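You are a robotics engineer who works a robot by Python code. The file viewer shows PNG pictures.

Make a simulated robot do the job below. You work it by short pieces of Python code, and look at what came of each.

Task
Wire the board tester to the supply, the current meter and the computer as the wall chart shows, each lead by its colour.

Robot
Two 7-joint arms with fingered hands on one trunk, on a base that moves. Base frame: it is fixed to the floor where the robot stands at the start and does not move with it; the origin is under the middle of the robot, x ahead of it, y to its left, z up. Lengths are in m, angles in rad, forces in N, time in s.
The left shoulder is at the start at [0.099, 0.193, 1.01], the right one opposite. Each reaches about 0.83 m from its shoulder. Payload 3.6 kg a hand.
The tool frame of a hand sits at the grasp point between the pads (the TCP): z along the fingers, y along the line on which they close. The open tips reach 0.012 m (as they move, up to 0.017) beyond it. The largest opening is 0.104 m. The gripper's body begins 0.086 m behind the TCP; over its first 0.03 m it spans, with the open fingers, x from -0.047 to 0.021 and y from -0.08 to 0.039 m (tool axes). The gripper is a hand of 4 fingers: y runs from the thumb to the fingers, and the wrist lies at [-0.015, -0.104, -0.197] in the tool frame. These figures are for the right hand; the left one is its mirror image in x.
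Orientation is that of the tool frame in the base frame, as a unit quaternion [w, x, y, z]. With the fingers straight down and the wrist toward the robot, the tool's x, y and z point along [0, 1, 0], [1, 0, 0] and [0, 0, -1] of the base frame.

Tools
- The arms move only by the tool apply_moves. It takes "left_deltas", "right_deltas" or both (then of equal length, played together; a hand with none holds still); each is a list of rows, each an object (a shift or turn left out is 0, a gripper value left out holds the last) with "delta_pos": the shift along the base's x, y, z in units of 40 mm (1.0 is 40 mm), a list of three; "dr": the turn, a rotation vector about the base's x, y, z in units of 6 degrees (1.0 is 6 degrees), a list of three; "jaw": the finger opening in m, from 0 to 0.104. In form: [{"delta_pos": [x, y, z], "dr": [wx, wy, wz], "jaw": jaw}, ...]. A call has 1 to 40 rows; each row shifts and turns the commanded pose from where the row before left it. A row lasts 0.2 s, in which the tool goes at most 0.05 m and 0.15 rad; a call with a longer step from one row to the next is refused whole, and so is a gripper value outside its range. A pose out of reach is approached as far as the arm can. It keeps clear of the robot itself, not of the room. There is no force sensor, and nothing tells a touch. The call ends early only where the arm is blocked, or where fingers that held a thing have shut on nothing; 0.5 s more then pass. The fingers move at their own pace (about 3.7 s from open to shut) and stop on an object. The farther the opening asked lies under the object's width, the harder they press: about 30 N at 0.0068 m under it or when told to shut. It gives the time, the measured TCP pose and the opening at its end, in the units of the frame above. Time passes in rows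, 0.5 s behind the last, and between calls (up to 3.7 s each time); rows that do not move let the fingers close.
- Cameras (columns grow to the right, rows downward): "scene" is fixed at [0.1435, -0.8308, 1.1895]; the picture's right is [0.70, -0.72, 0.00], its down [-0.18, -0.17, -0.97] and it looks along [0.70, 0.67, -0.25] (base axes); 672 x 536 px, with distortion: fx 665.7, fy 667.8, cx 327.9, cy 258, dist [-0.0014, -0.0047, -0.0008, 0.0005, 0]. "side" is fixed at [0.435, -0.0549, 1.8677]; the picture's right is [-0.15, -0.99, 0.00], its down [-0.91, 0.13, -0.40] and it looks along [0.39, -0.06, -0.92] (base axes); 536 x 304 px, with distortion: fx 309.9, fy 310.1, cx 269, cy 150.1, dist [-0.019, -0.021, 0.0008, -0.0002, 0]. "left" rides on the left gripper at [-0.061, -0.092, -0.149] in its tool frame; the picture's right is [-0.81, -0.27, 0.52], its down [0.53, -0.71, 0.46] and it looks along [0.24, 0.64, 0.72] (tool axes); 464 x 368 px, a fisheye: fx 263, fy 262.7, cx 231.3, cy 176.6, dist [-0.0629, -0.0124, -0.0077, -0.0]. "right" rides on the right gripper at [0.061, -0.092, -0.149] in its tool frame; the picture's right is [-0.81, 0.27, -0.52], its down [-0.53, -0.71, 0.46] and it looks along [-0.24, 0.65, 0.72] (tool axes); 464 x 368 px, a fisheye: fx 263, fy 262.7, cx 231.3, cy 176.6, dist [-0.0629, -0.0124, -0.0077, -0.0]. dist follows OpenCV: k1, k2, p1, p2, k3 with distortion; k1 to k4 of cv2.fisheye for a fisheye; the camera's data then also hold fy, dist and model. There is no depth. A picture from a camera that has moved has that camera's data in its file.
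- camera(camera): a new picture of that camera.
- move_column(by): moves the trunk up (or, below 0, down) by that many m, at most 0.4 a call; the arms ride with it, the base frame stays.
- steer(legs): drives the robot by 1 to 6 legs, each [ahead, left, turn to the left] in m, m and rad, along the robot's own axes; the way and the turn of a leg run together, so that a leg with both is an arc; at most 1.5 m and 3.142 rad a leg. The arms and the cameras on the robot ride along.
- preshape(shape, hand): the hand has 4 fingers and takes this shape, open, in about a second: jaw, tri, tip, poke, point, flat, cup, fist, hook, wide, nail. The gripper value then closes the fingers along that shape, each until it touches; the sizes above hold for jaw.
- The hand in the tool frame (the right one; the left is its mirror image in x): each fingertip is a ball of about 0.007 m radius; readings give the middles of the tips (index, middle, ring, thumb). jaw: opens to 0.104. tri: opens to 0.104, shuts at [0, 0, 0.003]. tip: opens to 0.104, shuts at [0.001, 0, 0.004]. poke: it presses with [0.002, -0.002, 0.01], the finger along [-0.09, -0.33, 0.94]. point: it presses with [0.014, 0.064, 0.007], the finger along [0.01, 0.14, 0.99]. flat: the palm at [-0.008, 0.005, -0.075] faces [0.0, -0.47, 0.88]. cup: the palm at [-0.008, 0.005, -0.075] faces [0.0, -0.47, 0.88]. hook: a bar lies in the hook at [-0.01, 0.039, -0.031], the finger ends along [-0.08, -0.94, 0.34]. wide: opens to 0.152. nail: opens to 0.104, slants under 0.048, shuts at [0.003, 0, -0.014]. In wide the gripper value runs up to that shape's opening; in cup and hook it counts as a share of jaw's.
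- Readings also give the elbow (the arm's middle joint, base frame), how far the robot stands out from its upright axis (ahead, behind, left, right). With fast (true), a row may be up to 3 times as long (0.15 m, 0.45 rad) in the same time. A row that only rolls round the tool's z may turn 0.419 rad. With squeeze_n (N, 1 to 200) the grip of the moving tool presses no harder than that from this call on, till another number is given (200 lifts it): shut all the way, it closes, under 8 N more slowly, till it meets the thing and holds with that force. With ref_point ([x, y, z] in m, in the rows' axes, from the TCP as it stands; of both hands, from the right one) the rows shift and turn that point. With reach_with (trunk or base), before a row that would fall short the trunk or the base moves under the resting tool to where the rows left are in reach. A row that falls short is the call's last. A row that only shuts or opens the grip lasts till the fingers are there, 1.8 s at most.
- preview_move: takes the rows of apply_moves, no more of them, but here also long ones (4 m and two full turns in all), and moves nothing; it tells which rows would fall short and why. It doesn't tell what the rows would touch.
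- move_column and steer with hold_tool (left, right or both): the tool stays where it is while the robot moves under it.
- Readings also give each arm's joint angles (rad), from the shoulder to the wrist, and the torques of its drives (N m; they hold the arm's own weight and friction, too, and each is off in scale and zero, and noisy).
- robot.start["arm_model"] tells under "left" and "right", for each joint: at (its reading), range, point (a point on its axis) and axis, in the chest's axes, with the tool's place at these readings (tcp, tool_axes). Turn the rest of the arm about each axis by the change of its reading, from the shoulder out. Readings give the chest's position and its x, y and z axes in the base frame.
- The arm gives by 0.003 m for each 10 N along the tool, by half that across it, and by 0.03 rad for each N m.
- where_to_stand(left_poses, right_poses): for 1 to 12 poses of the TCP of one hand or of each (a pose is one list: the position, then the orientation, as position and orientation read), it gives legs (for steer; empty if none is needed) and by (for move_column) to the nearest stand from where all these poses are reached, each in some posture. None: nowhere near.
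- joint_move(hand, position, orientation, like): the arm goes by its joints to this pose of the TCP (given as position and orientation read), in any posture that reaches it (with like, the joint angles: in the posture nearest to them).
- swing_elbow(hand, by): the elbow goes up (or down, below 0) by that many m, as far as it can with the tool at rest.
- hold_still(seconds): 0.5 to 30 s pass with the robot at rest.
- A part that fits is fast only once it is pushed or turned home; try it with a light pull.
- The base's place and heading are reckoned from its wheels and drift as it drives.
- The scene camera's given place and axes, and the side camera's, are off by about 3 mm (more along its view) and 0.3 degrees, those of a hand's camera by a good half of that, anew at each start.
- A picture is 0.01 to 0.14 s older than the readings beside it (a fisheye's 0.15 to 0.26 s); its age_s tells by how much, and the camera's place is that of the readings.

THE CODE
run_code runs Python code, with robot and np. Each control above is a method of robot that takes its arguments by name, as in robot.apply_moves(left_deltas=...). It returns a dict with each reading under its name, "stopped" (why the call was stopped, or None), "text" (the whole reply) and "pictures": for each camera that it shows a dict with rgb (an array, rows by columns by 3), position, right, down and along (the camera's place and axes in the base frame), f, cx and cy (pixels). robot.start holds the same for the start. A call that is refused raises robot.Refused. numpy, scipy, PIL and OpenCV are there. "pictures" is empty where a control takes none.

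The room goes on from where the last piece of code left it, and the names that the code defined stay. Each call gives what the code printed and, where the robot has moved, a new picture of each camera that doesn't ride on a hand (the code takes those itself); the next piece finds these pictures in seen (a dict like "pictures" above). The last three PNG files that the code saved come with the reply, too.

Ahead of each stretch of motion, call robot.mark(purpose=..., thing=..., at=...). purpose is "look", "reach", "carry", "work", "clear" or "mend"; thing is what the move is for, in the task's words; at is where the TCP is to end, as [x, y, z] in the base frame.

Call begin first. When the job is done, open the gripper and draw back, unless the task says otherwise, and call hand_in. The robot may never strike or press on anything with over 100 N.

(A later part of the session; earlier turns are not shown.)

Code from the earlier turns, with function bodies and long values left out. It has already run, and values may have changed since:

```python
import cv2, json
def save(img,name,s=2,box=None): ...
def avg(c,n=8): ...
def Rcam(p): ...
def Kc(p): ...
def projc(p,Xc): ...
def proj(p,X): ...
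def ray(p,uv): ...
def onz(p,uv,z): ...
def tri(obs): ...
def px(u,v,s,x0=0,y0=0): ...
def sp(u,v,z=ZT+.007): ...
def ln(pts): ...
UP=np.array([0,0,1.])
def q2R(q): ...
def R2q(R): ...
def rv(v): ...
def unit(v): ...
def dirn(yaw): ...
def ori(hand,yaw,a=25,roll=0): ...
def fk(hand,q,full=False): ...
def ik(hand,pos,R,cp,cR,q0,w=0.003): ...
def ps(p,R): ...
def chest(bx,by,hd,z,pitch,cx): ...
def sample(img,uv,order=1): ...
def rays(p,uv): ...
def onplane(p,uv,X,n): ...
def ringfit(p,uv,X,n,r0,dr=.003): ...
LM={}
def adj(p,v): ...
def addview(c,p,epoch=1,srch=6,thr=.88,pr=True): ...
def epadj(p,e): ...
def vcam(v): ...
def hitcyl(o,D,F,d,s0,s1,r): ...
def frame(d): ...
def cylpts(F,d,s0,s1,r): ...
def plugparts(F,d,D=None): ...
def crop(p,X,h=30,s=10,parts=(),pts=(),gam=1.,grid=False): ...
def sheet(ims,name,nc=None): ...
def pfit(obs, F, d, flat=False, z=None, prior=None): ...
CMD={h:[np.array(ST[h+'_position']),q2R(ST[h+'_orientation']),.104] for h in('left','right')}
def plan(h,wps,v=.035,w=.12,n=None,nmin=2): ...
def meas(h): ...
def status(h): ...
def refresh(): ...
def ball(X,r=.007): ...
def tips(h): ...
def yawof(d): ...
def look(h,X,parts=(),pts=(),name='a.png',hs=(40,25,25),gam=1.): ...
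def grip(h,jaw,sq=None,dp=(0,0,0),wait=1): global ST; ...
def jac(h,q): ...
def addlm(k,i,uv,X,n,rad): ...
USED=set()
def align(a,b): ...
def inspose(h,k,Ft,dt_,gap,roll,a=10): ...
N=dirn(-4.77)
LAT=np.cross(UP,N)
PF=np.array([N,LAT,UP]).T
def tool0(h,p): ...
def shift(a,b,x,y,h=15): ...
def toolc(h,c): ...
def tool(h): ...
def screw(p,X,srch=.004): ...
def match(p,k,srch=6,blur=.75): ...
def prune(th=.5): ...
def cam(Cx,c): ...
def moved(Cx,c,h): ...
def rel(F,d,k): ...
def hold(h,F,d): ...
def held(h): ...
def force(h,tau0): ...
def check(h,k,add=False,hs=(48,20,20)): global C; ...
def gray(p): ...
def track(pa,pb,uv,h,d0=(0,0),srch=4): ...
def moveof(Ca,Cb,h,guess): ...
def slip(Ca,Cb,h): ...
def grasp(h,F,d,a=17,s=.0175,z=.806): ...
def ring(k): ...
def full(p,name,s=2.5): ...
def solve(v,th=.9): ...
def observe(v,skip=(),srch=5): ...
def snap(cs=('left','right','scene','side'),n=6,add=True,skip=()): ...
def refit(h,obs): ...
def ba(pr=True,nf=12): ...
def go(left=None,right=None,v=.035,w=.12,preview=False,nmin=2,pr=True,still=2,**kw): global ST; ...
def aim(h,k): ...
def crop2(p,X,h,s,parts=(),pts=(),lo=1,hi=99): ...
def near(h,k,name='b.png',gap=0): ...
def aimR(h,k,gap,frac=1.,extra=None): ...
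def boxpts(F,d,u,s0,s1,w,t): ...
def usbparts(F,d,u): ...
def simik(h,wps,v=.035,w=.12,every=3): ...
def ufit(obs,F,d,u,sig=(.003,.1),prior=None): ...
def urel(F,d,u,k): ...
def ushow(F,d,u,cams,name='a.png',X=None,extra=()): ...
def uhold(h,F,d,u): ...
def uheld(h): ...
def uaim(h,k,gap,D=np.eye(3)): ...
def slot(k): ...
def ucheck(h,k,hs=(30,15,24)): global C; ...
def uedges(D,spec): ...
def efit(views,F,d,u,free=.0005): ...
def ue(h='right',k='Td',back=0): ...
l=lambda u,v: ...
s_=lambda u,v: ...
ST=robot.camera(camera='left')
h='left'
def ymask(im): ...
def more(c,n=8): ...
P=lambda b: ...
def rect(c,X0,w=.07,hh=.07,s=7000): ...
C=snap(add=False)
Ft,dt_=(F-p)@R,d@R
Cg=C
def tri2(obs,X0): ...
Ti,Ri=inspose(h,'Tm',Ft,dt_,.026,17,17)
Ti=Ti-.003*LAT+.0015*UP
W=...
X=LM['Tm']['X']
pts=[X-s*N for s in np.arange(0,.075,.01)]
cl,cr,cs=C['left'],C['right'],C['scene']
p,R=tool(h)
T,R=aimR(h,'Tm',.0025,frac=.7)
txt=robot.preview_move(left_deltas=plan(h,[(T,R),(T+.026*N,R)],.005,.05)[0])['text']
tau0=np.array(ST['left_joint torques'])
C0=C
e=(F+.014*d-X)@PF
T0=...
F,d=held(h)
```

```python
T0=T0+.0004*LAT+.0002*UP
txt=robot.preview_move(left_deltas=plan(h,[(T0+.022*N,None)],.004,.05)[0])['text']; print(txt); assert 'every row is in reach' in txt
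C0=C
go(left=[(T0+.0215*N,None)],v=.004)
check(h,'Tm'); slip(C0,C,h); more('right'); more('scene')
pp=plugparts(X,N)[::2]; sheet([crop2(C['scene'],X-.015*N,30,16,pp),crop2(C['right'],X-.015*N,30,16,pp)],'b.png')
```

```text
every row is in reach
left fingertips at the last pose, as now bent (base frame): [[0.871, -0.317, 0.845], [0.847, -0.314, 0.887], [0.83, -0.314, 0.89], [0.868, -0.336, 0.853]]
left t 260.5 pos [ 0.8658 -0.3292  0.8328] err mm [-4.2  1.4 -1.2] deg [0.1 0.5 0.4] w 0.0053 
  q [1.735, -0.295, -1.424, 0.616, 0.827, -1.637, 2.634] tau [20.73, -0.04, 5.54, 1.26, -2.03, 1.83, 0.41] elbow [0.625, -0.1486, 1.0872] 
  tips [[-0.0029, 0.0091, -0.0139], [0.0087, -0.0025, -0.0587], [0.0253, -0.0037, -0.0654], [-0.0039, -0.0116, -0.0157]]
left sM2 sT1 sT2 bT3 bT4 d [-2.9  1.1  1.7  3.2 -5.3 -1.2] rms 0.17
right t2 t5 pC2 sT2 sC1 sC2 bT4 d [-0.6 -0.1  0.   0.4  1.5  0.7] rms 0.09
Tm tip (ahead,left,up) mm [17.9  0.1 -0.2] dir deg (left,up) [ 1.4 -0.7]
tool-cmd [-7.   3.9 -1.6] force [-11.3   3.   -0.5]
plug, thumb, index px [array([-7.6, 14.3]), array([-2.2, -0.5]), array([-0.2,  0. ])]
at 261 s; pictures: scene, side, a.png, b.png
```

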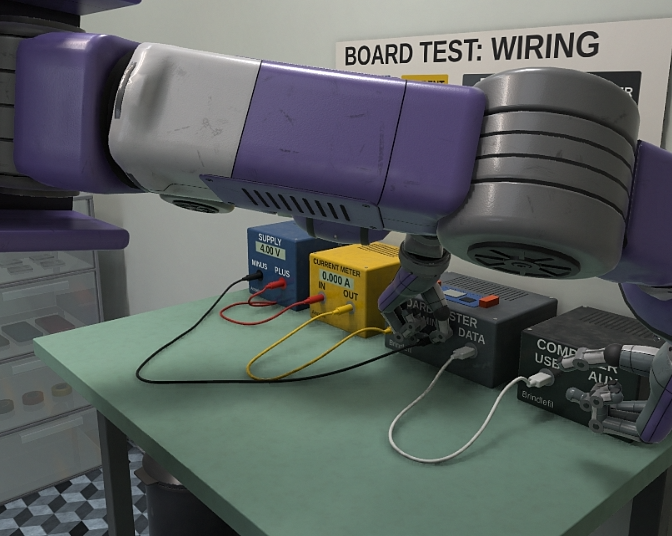

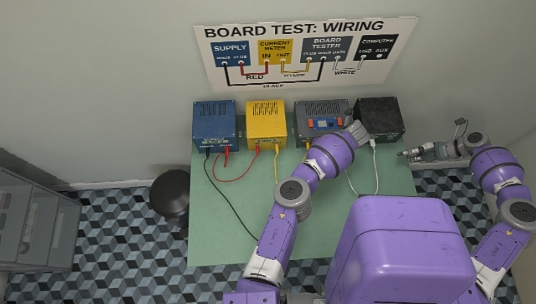

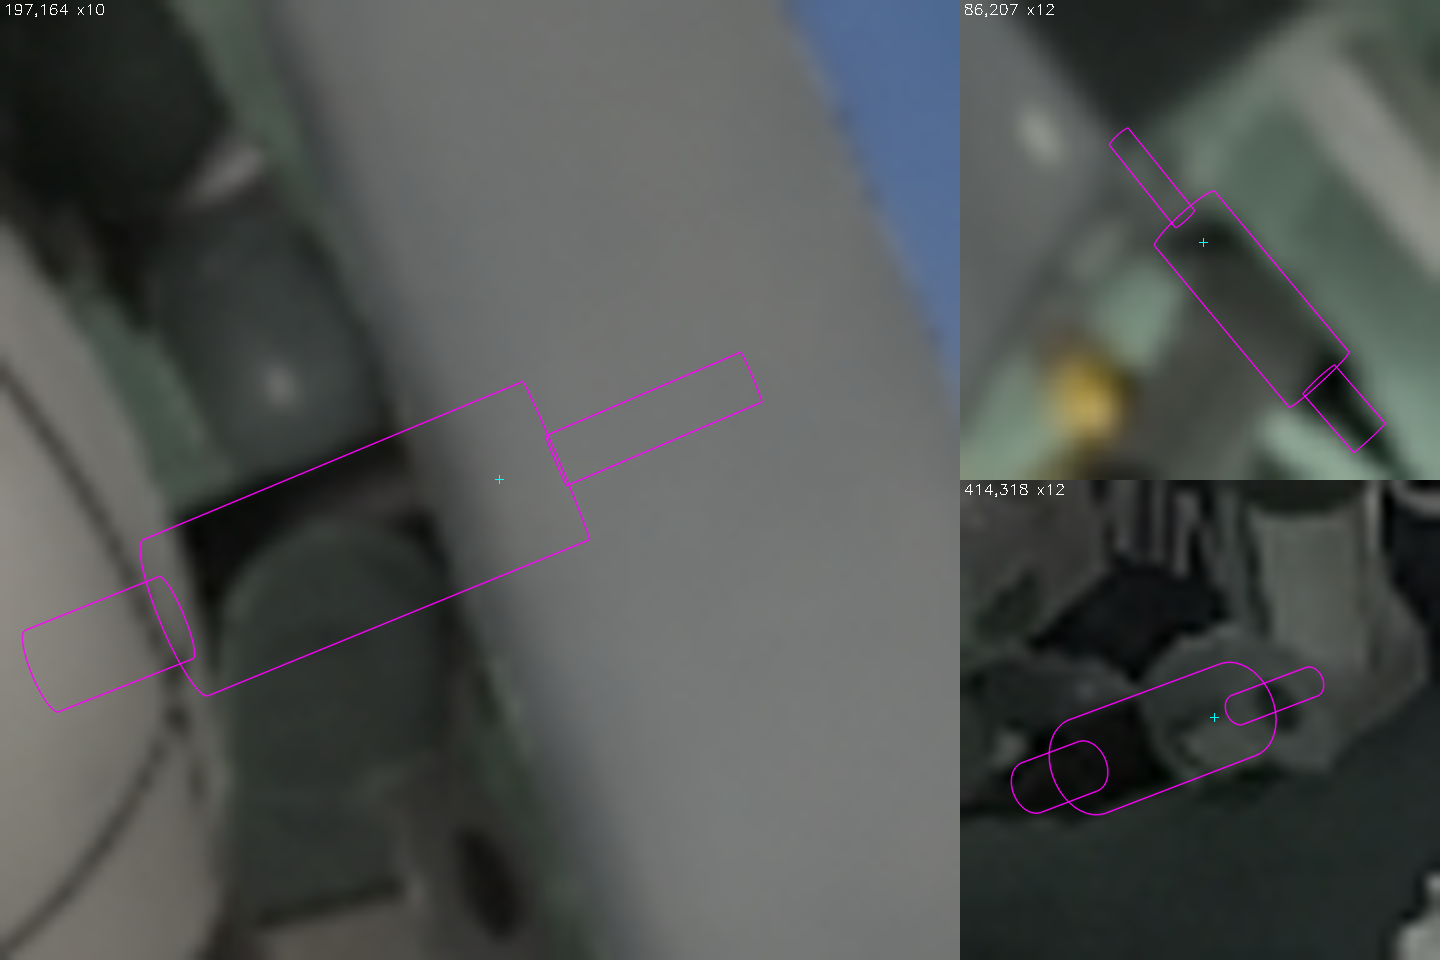

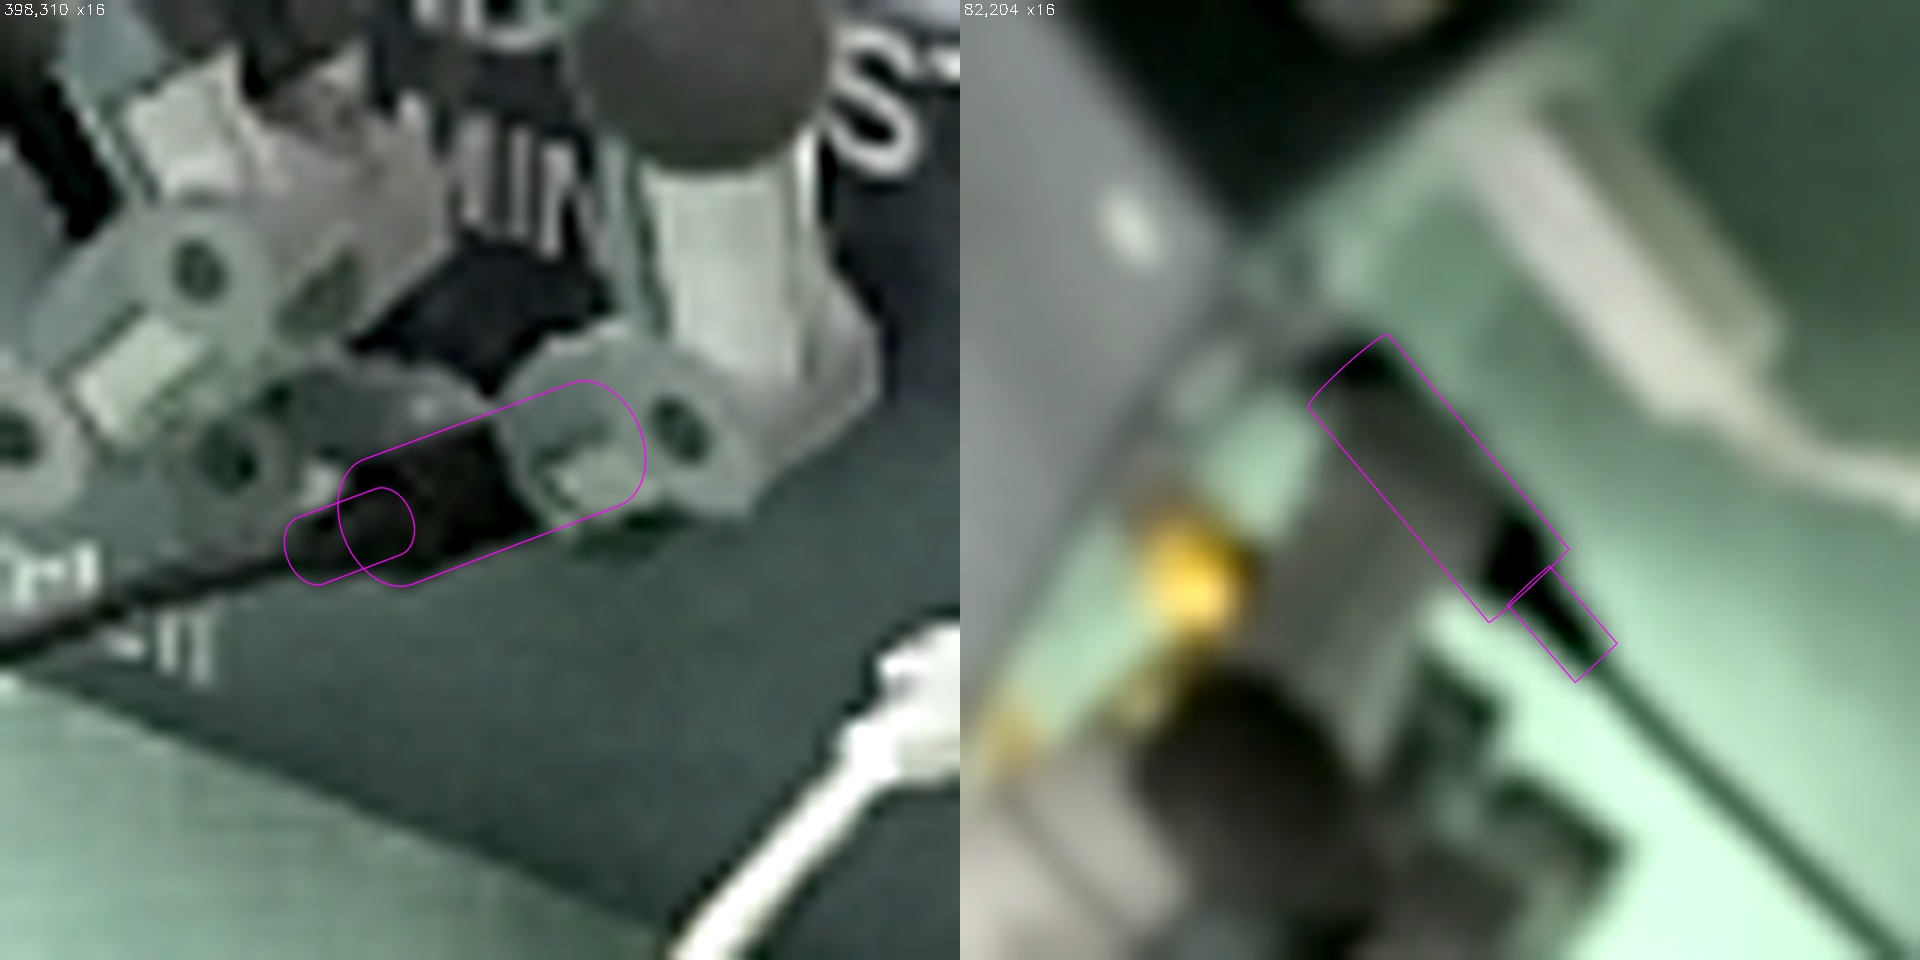

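```python
C0=C
robot.mark(purpose='work',thing='black lead plug in tester MINUS (light pull)',at=(T0+.012*N).tolist())
go(left=[(T0+.012*N,None)],v=.004)
check(h,'Tm'); slip(C0,C,h); more('right'); more('scene')
pp=plugparts(X,N)[::2]; sheet([crop2(C['scene'],X-.015*N,30,16,pp),crop2(C['right'],X-.015*N,30,16,pp)],'b.png')
p,R=CMD[h][:2]
WL=[(p-.03*R[:,2]-.004*N-.006*LAT,R,.018),(np.array([.79,-.27,.93]),ori(h,-22,24,28),.04),(np.array([.70,-.10,.96]),ori(h,-70,24,20),.06)]
go(left=WL,preview=True)
```

```text
left t 262.0 pos [ 0.8622 -0.3282  0.8336] err mm [ 1.7  1.6 -0.4] deg [-0.1  0.1  0.3] w 0.0041 
  q [1.724, -0.257, -1.422, 0.714, 0.817, -1.669, 2.676] tau [14.47, -3.54, 5.83, 2.13, 0.86, -1.12, 0.12] elbow [0.6275, -0.1357, 1.0818] 
  tips [[-0.0041, 0.0078, -0.013], [0.0087, -0.0025, -0.0587], [0.0253, -0.0037, -0.0654], [-0.0059, -0.0127, -0.0152]]
left sM2 sT1 sT2 bT3 bT4 d [-2.4  0.9  1.3  3.  -3.1 -0.8] rms 0.16
right t2 t5 pC2 sT2 sC1 sC2 bT4 d [-0.2 -0.3 -0.8 -0.6  2.4 -0.5] rms 0.10
Tm tip (ahead,left,up) mm [14.1  0.2  0.4] dir deg (left,up) [ 1.2 -0.2]
tool-cmd [-1.2  4.1 -1.3] force [ 7.1 -0.2 -0.7]
plug, thumb, index px [array([ 9.1, -0.9]), array([ 6.9, -1.8]), array([0.4, 0.8])]
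16 rows: every row is in reach
left fingertips at the last pose, as now bent (base frame): [[0.71, -0.092, 0.97], [0.701, -0.063, 1.008], [0.694, -0.047, 1.008], [0.693, -0.099, 0.979]]
at 262 s; pictures: scene, side, a.png, b.png
```

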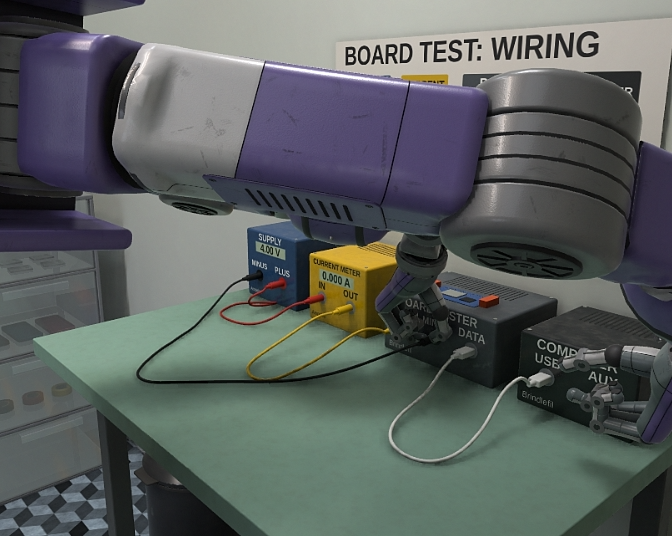

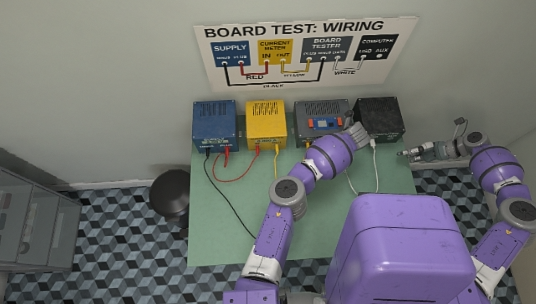

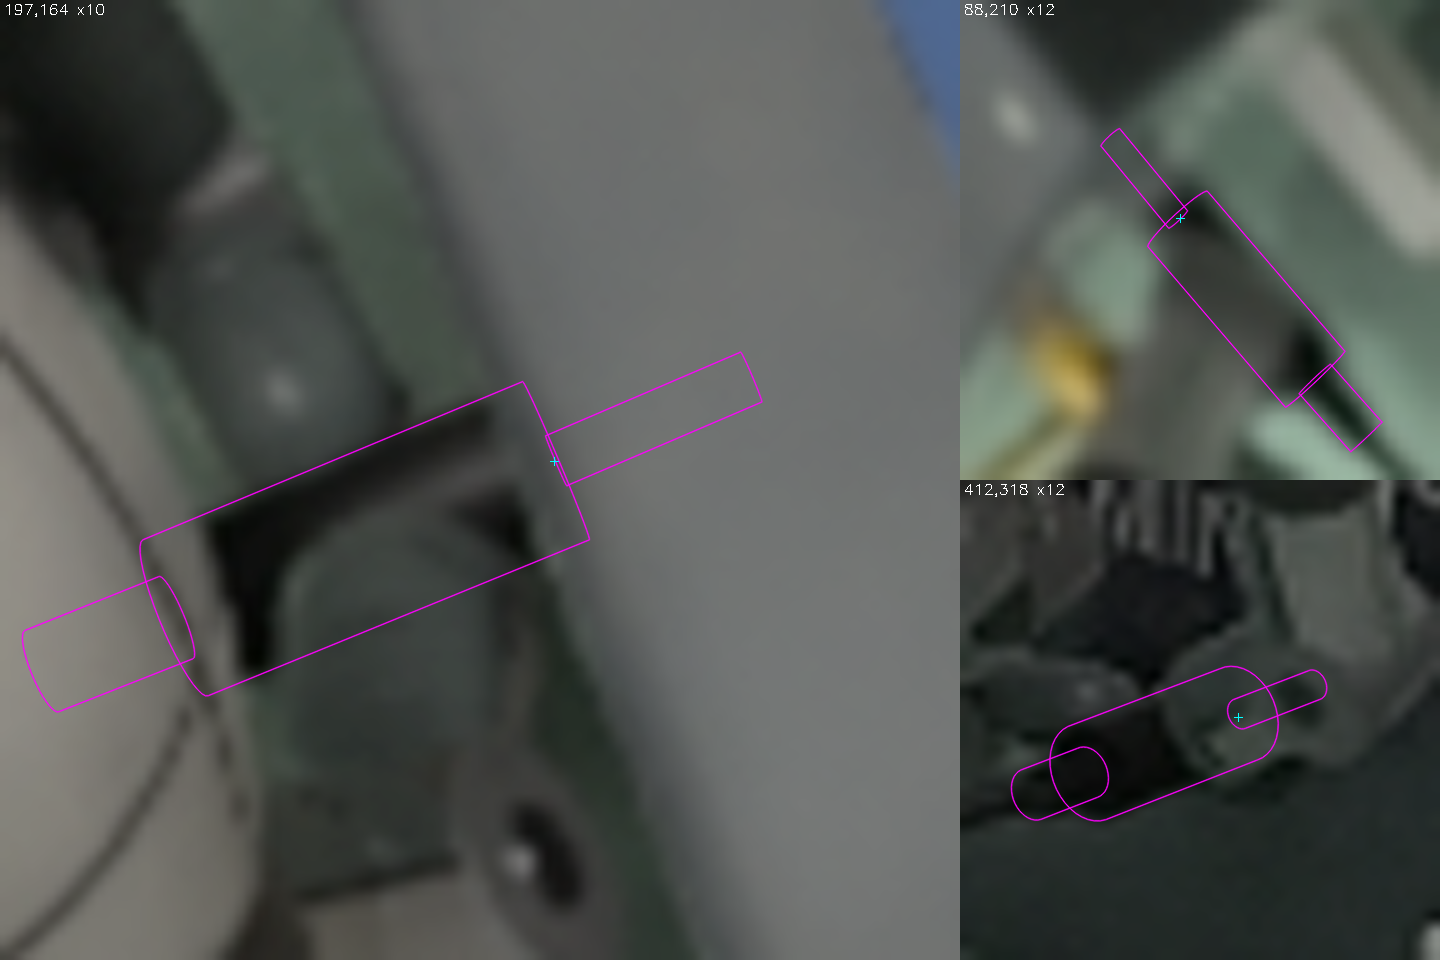

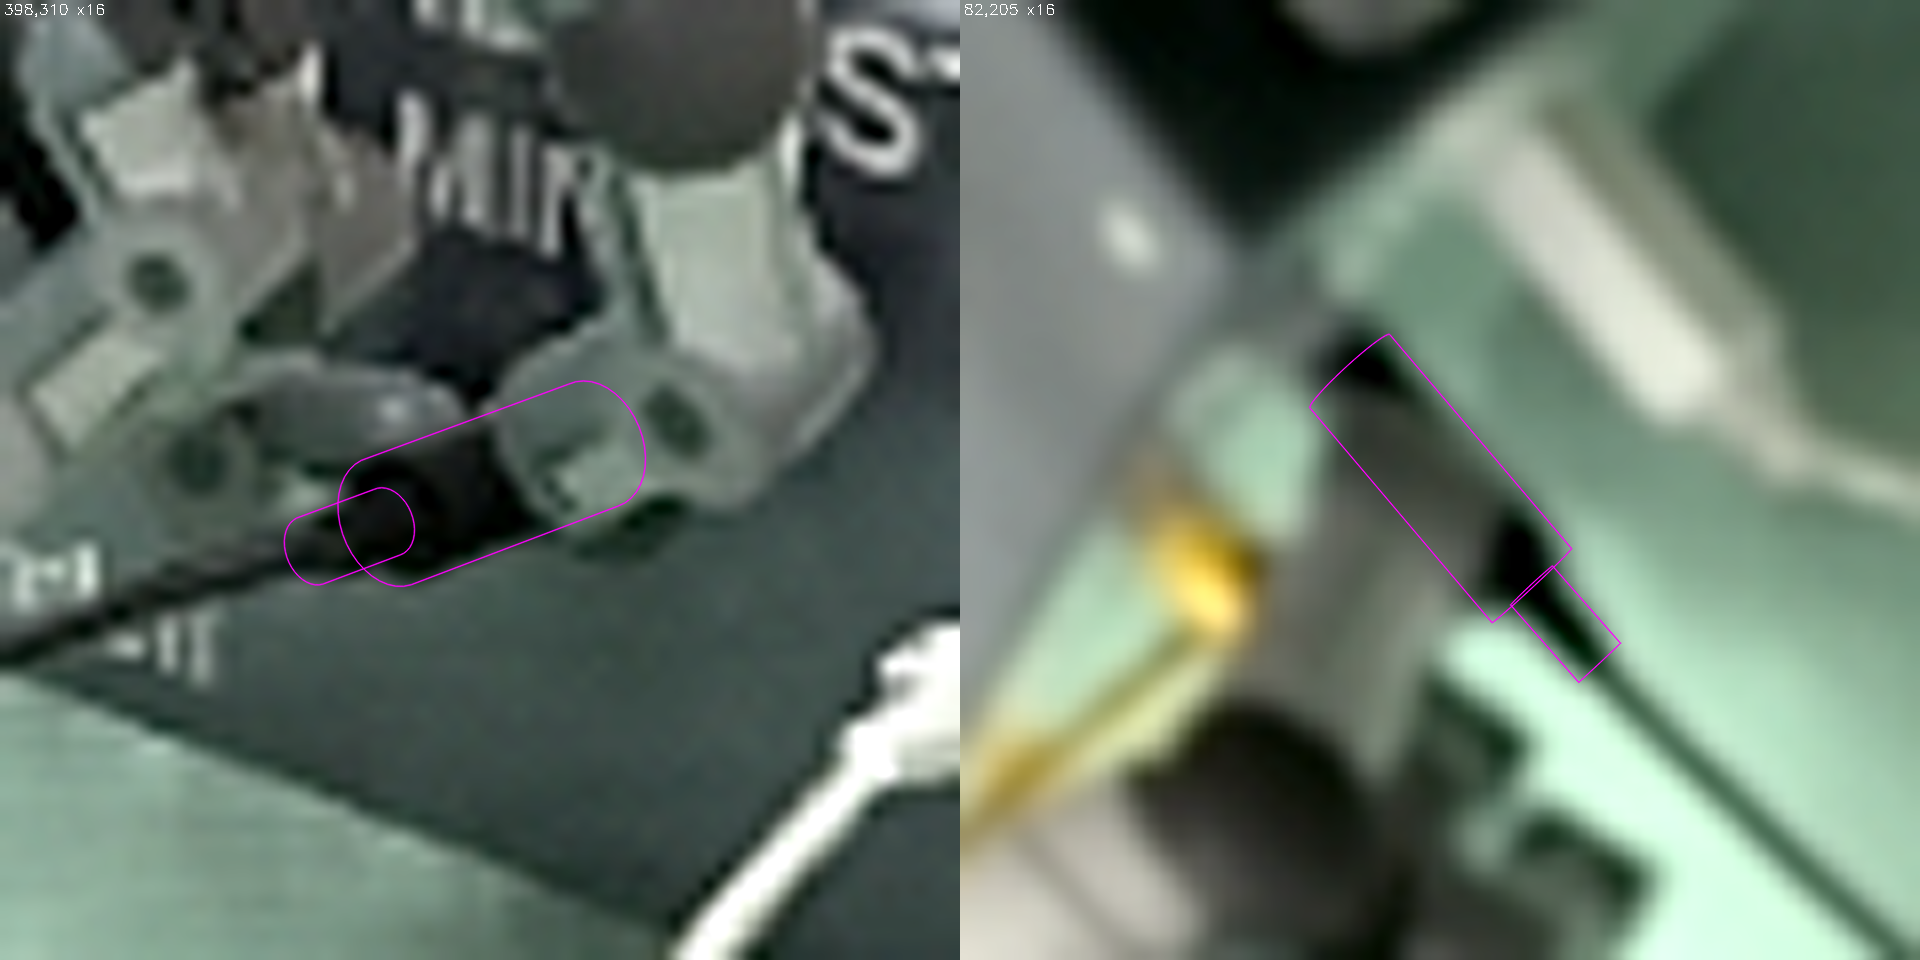

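```python
p,R=CMD[h][:2]
robot.mark(purpose='clear',thing='black lead plug in tester MINUS',at=[.68,-.08,.98])
rows=[dict(delta_pos=(.004*N/.04).tolist()),dict(jaw=.012),dict(delta_pos=(-.002*R[:,1]/.04).tolist(),jaw=.019),{}]
ST=robot.apply_moves(left_deltas=rows); CMD[h][0]=p+.004*N-.002*R[:,1]; CMD[h][2]=.019; print(ST['stopped'],ST['left_grip_width']); USED.add('Tm')
assert ST['left_grip_width']>.014
p,R=CMD[h][:2]
WL=[(p-.03*R[:,2]-.004*N-.002*LAT,R,.019),(np.array([.79,-.27,.93]),ori(h,-22,24,28),.035),(np.array([.68,-.08,.98]),ori(h,-75,26,15),.07)]
pr_,Rr_=CMD['right'][:2]
WR=[(np.array([.715,-.60,.955]),Rr_,.07)]
txt=robot.preview_move(right_deltas=plan('right',WR)[0])['text']; txt2=robot.preview_move(left_deltas=plan('left',WL)[0])['text']; print(txt[:100],txt2[:100])
assert 'every row is in reach' in txt and 'every row is in reach' in txt2
go(left=WL,right=WR,v=.03,still=3)
C=snap(add=False); more('scene')
pp=sum([plugparts(LM[k]['X'],N)[::2] for k in('Sm','Sp','Mi','Mo','Tp','Tm')],[])
sheet([crop(C['scene'],LM[k]['X']-.015*N,24,10,pp,gam=.7) for k in('Sm','Sp','Mi','Mo','Tp','Tm','Td','Cu')],'a.png',nc=4)
sheet([cv2.resize(C[c]['rgb'],None,fx=2,fy=2,interpolation=cv2.INTER_CUBIC) for c in('left','right')],'b.png')
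save(C['side']['rgb'],'c.png',5,(170,0,450,280))
```

```text
None 0.0193
every row is in reach
right fingertips at the last pose, as now bent (base frame): [[0.721, -0.6, 0. every row is in reach
left fingertips at the last pose, as now bent (base frame): [[0.698, -0.07, 0.
left t 268.0 pos [ 0.6823 -0.0766  0.9809] err mm [2.3 3.4 0.9] deg [0.2 0.  0.3] w 0.0699 
  q [1.888, 1.279, -1.391, 2.51, 1.129, -1.265, 1.838] tau [8.71, 2.17, 8.05, -0.55, -0.37, 0.31, 0.25] elbow [0.4943, 0.2709, 1.1579] 
  tips [[0.0001, 0.0413, 0.0017], [0.0097, -0.0044, -0.0469], [0.0242, -0.007, -0.0561], [0.0004, -0.0425, 0.0019]]
right t 268.0 pos [ 0.713  -0.6002  0.9544] err mm [-2.  -0.2 -0.6] deg [-0.1 -0.  -0.3] w 0.0719 
  q [2.089, 1.346, -1.929, 1.253, -0.63, 1.292, -2.157] tau [7.92, -0.37, 7.15, -0.23, 0.59, 0.13, -0.07] elbow [0.3981, -0.6947, 1.1648] 
  tips [[0.0004, 0.0419, 0.0037], [-0.0084, -0.0038, -0.0471], [-0.0249, -0.0073, -0.0564], [0.0, -0.0434, 0.0034]]
left Ca pS pM1 pM2 pT1 pT2 pC1 vM1 vM2 vS2 sS2 sM1 sM2 sT1 sT2 sC1 bT3 bT4 d [-0.2  1.3  0.6 -2.7 -1.9 -0.2] rms 0.07
right Ca t2 t5 pC2 sT2 sC1 sC2 bT4 d [ 0.4 -1.2 -1.2  2.  -0.5 -0.9] rms 0.08
at 268 s; pictures: scene, side, a.png, b.png, c.png
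```

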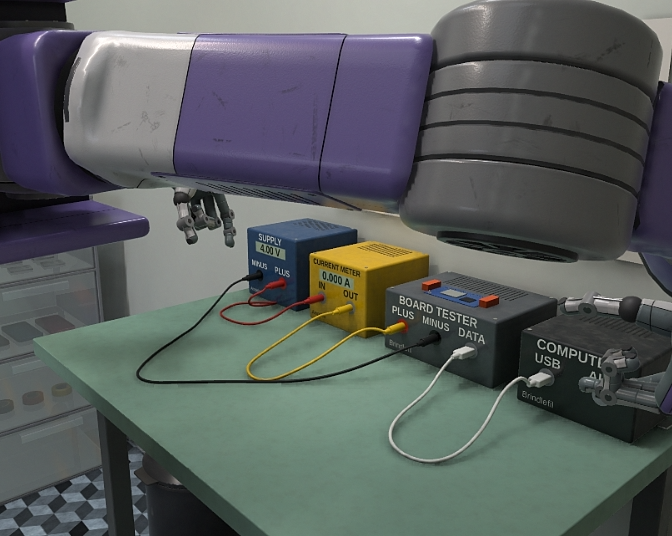

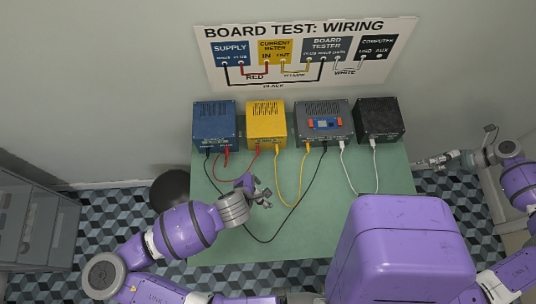

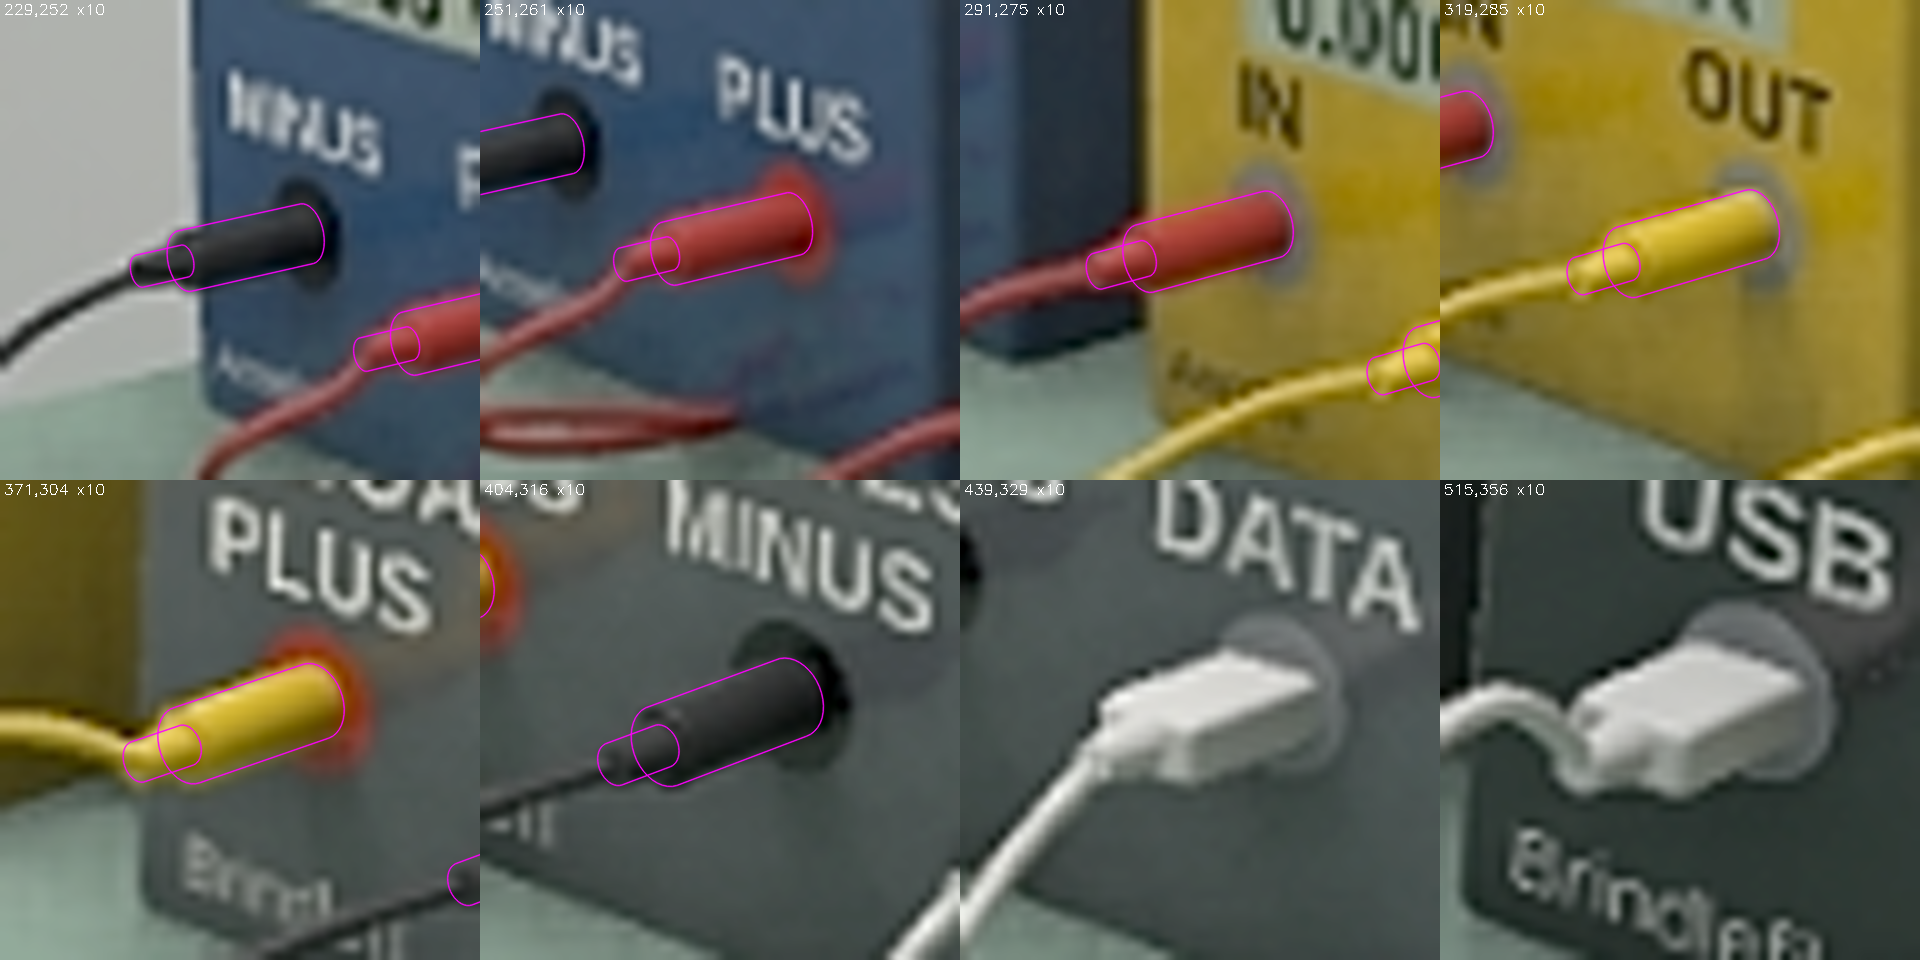

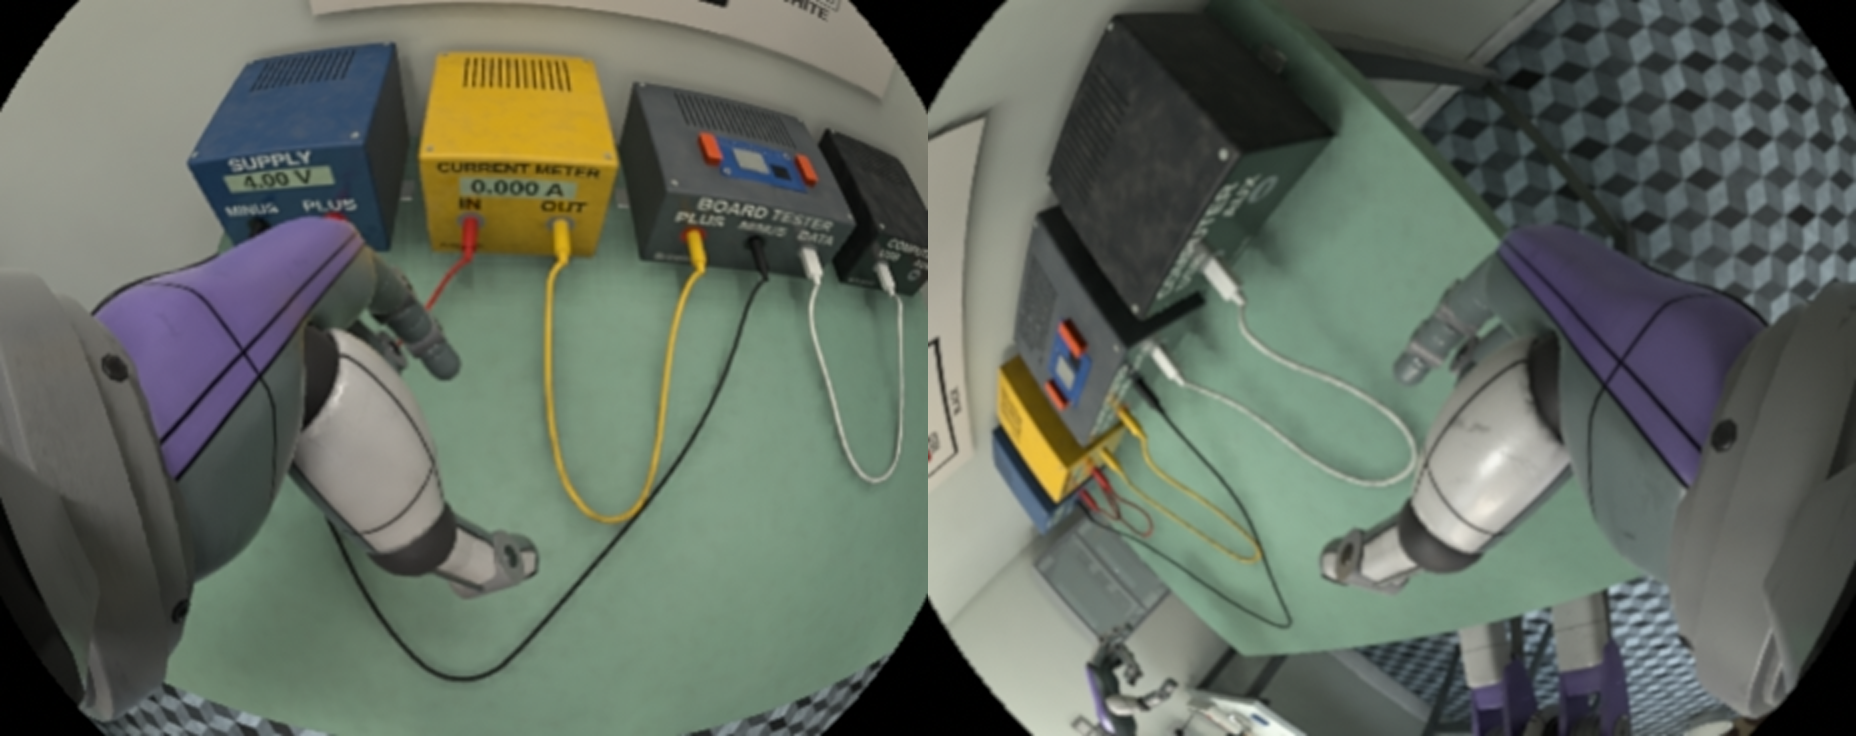

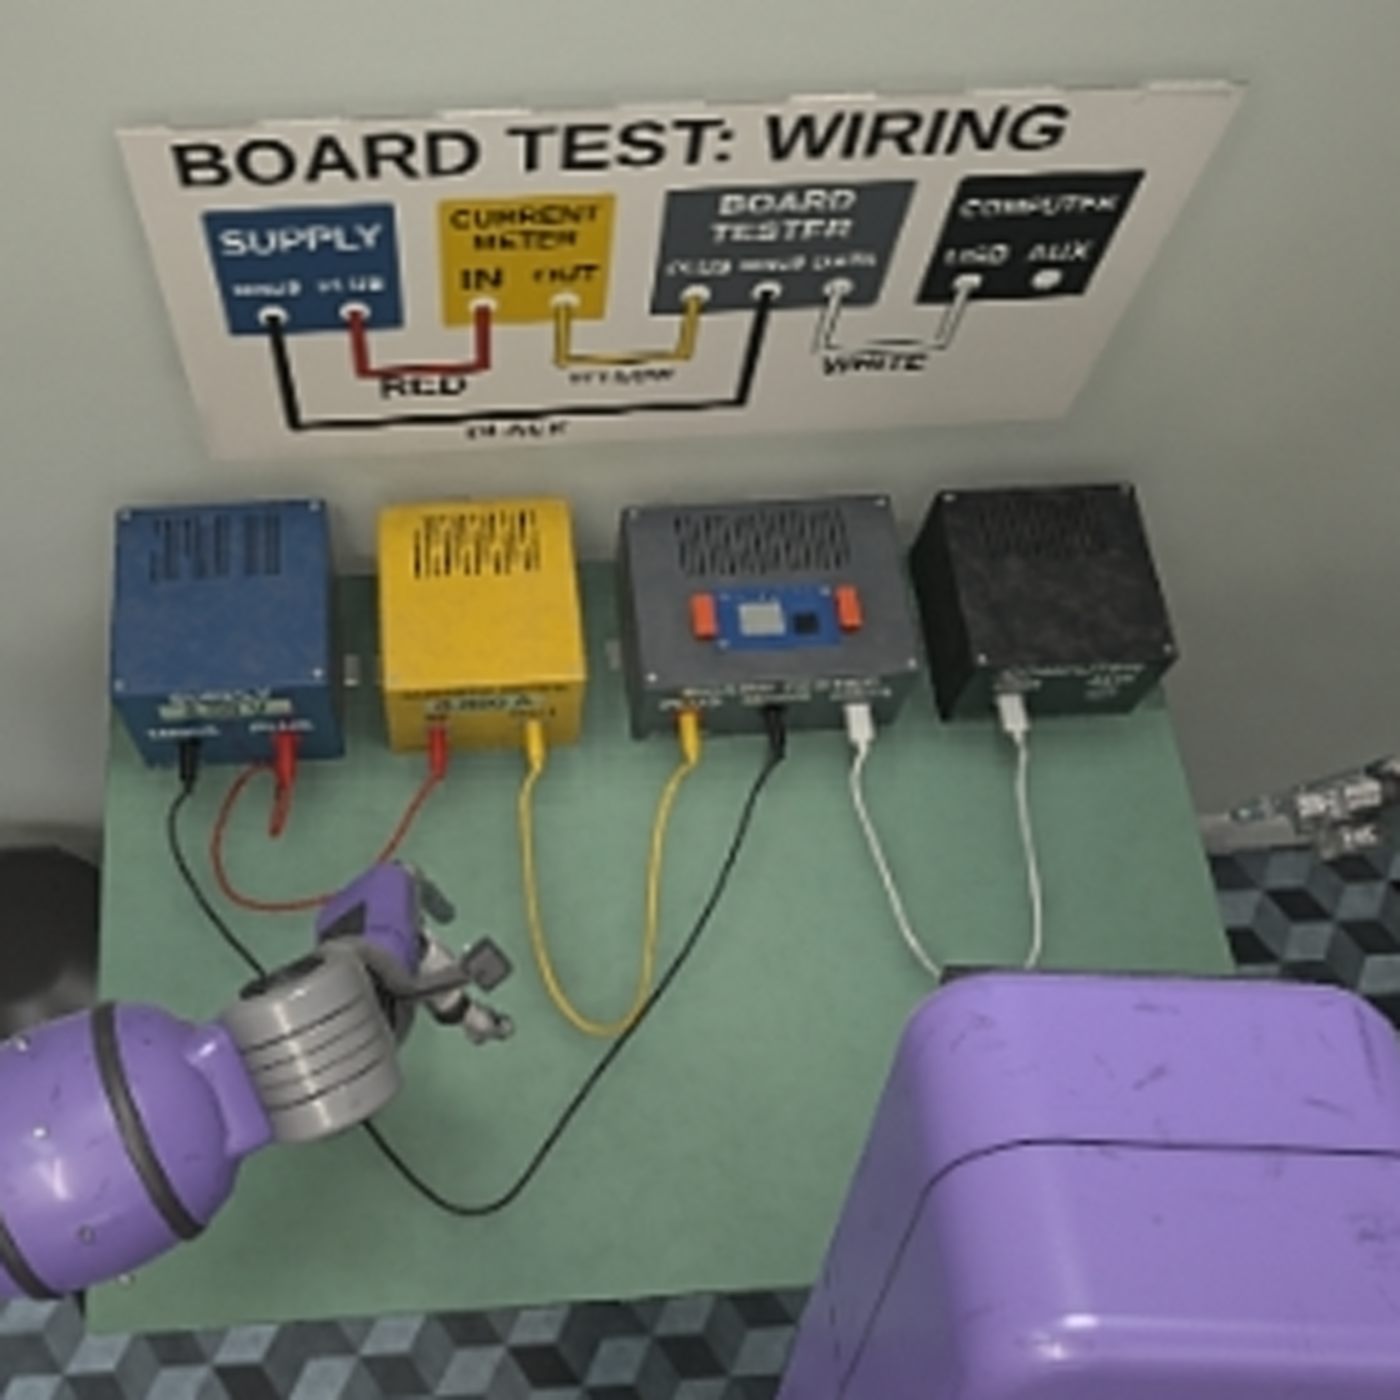

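Request:
hand_in()

```text
Handed in.
```

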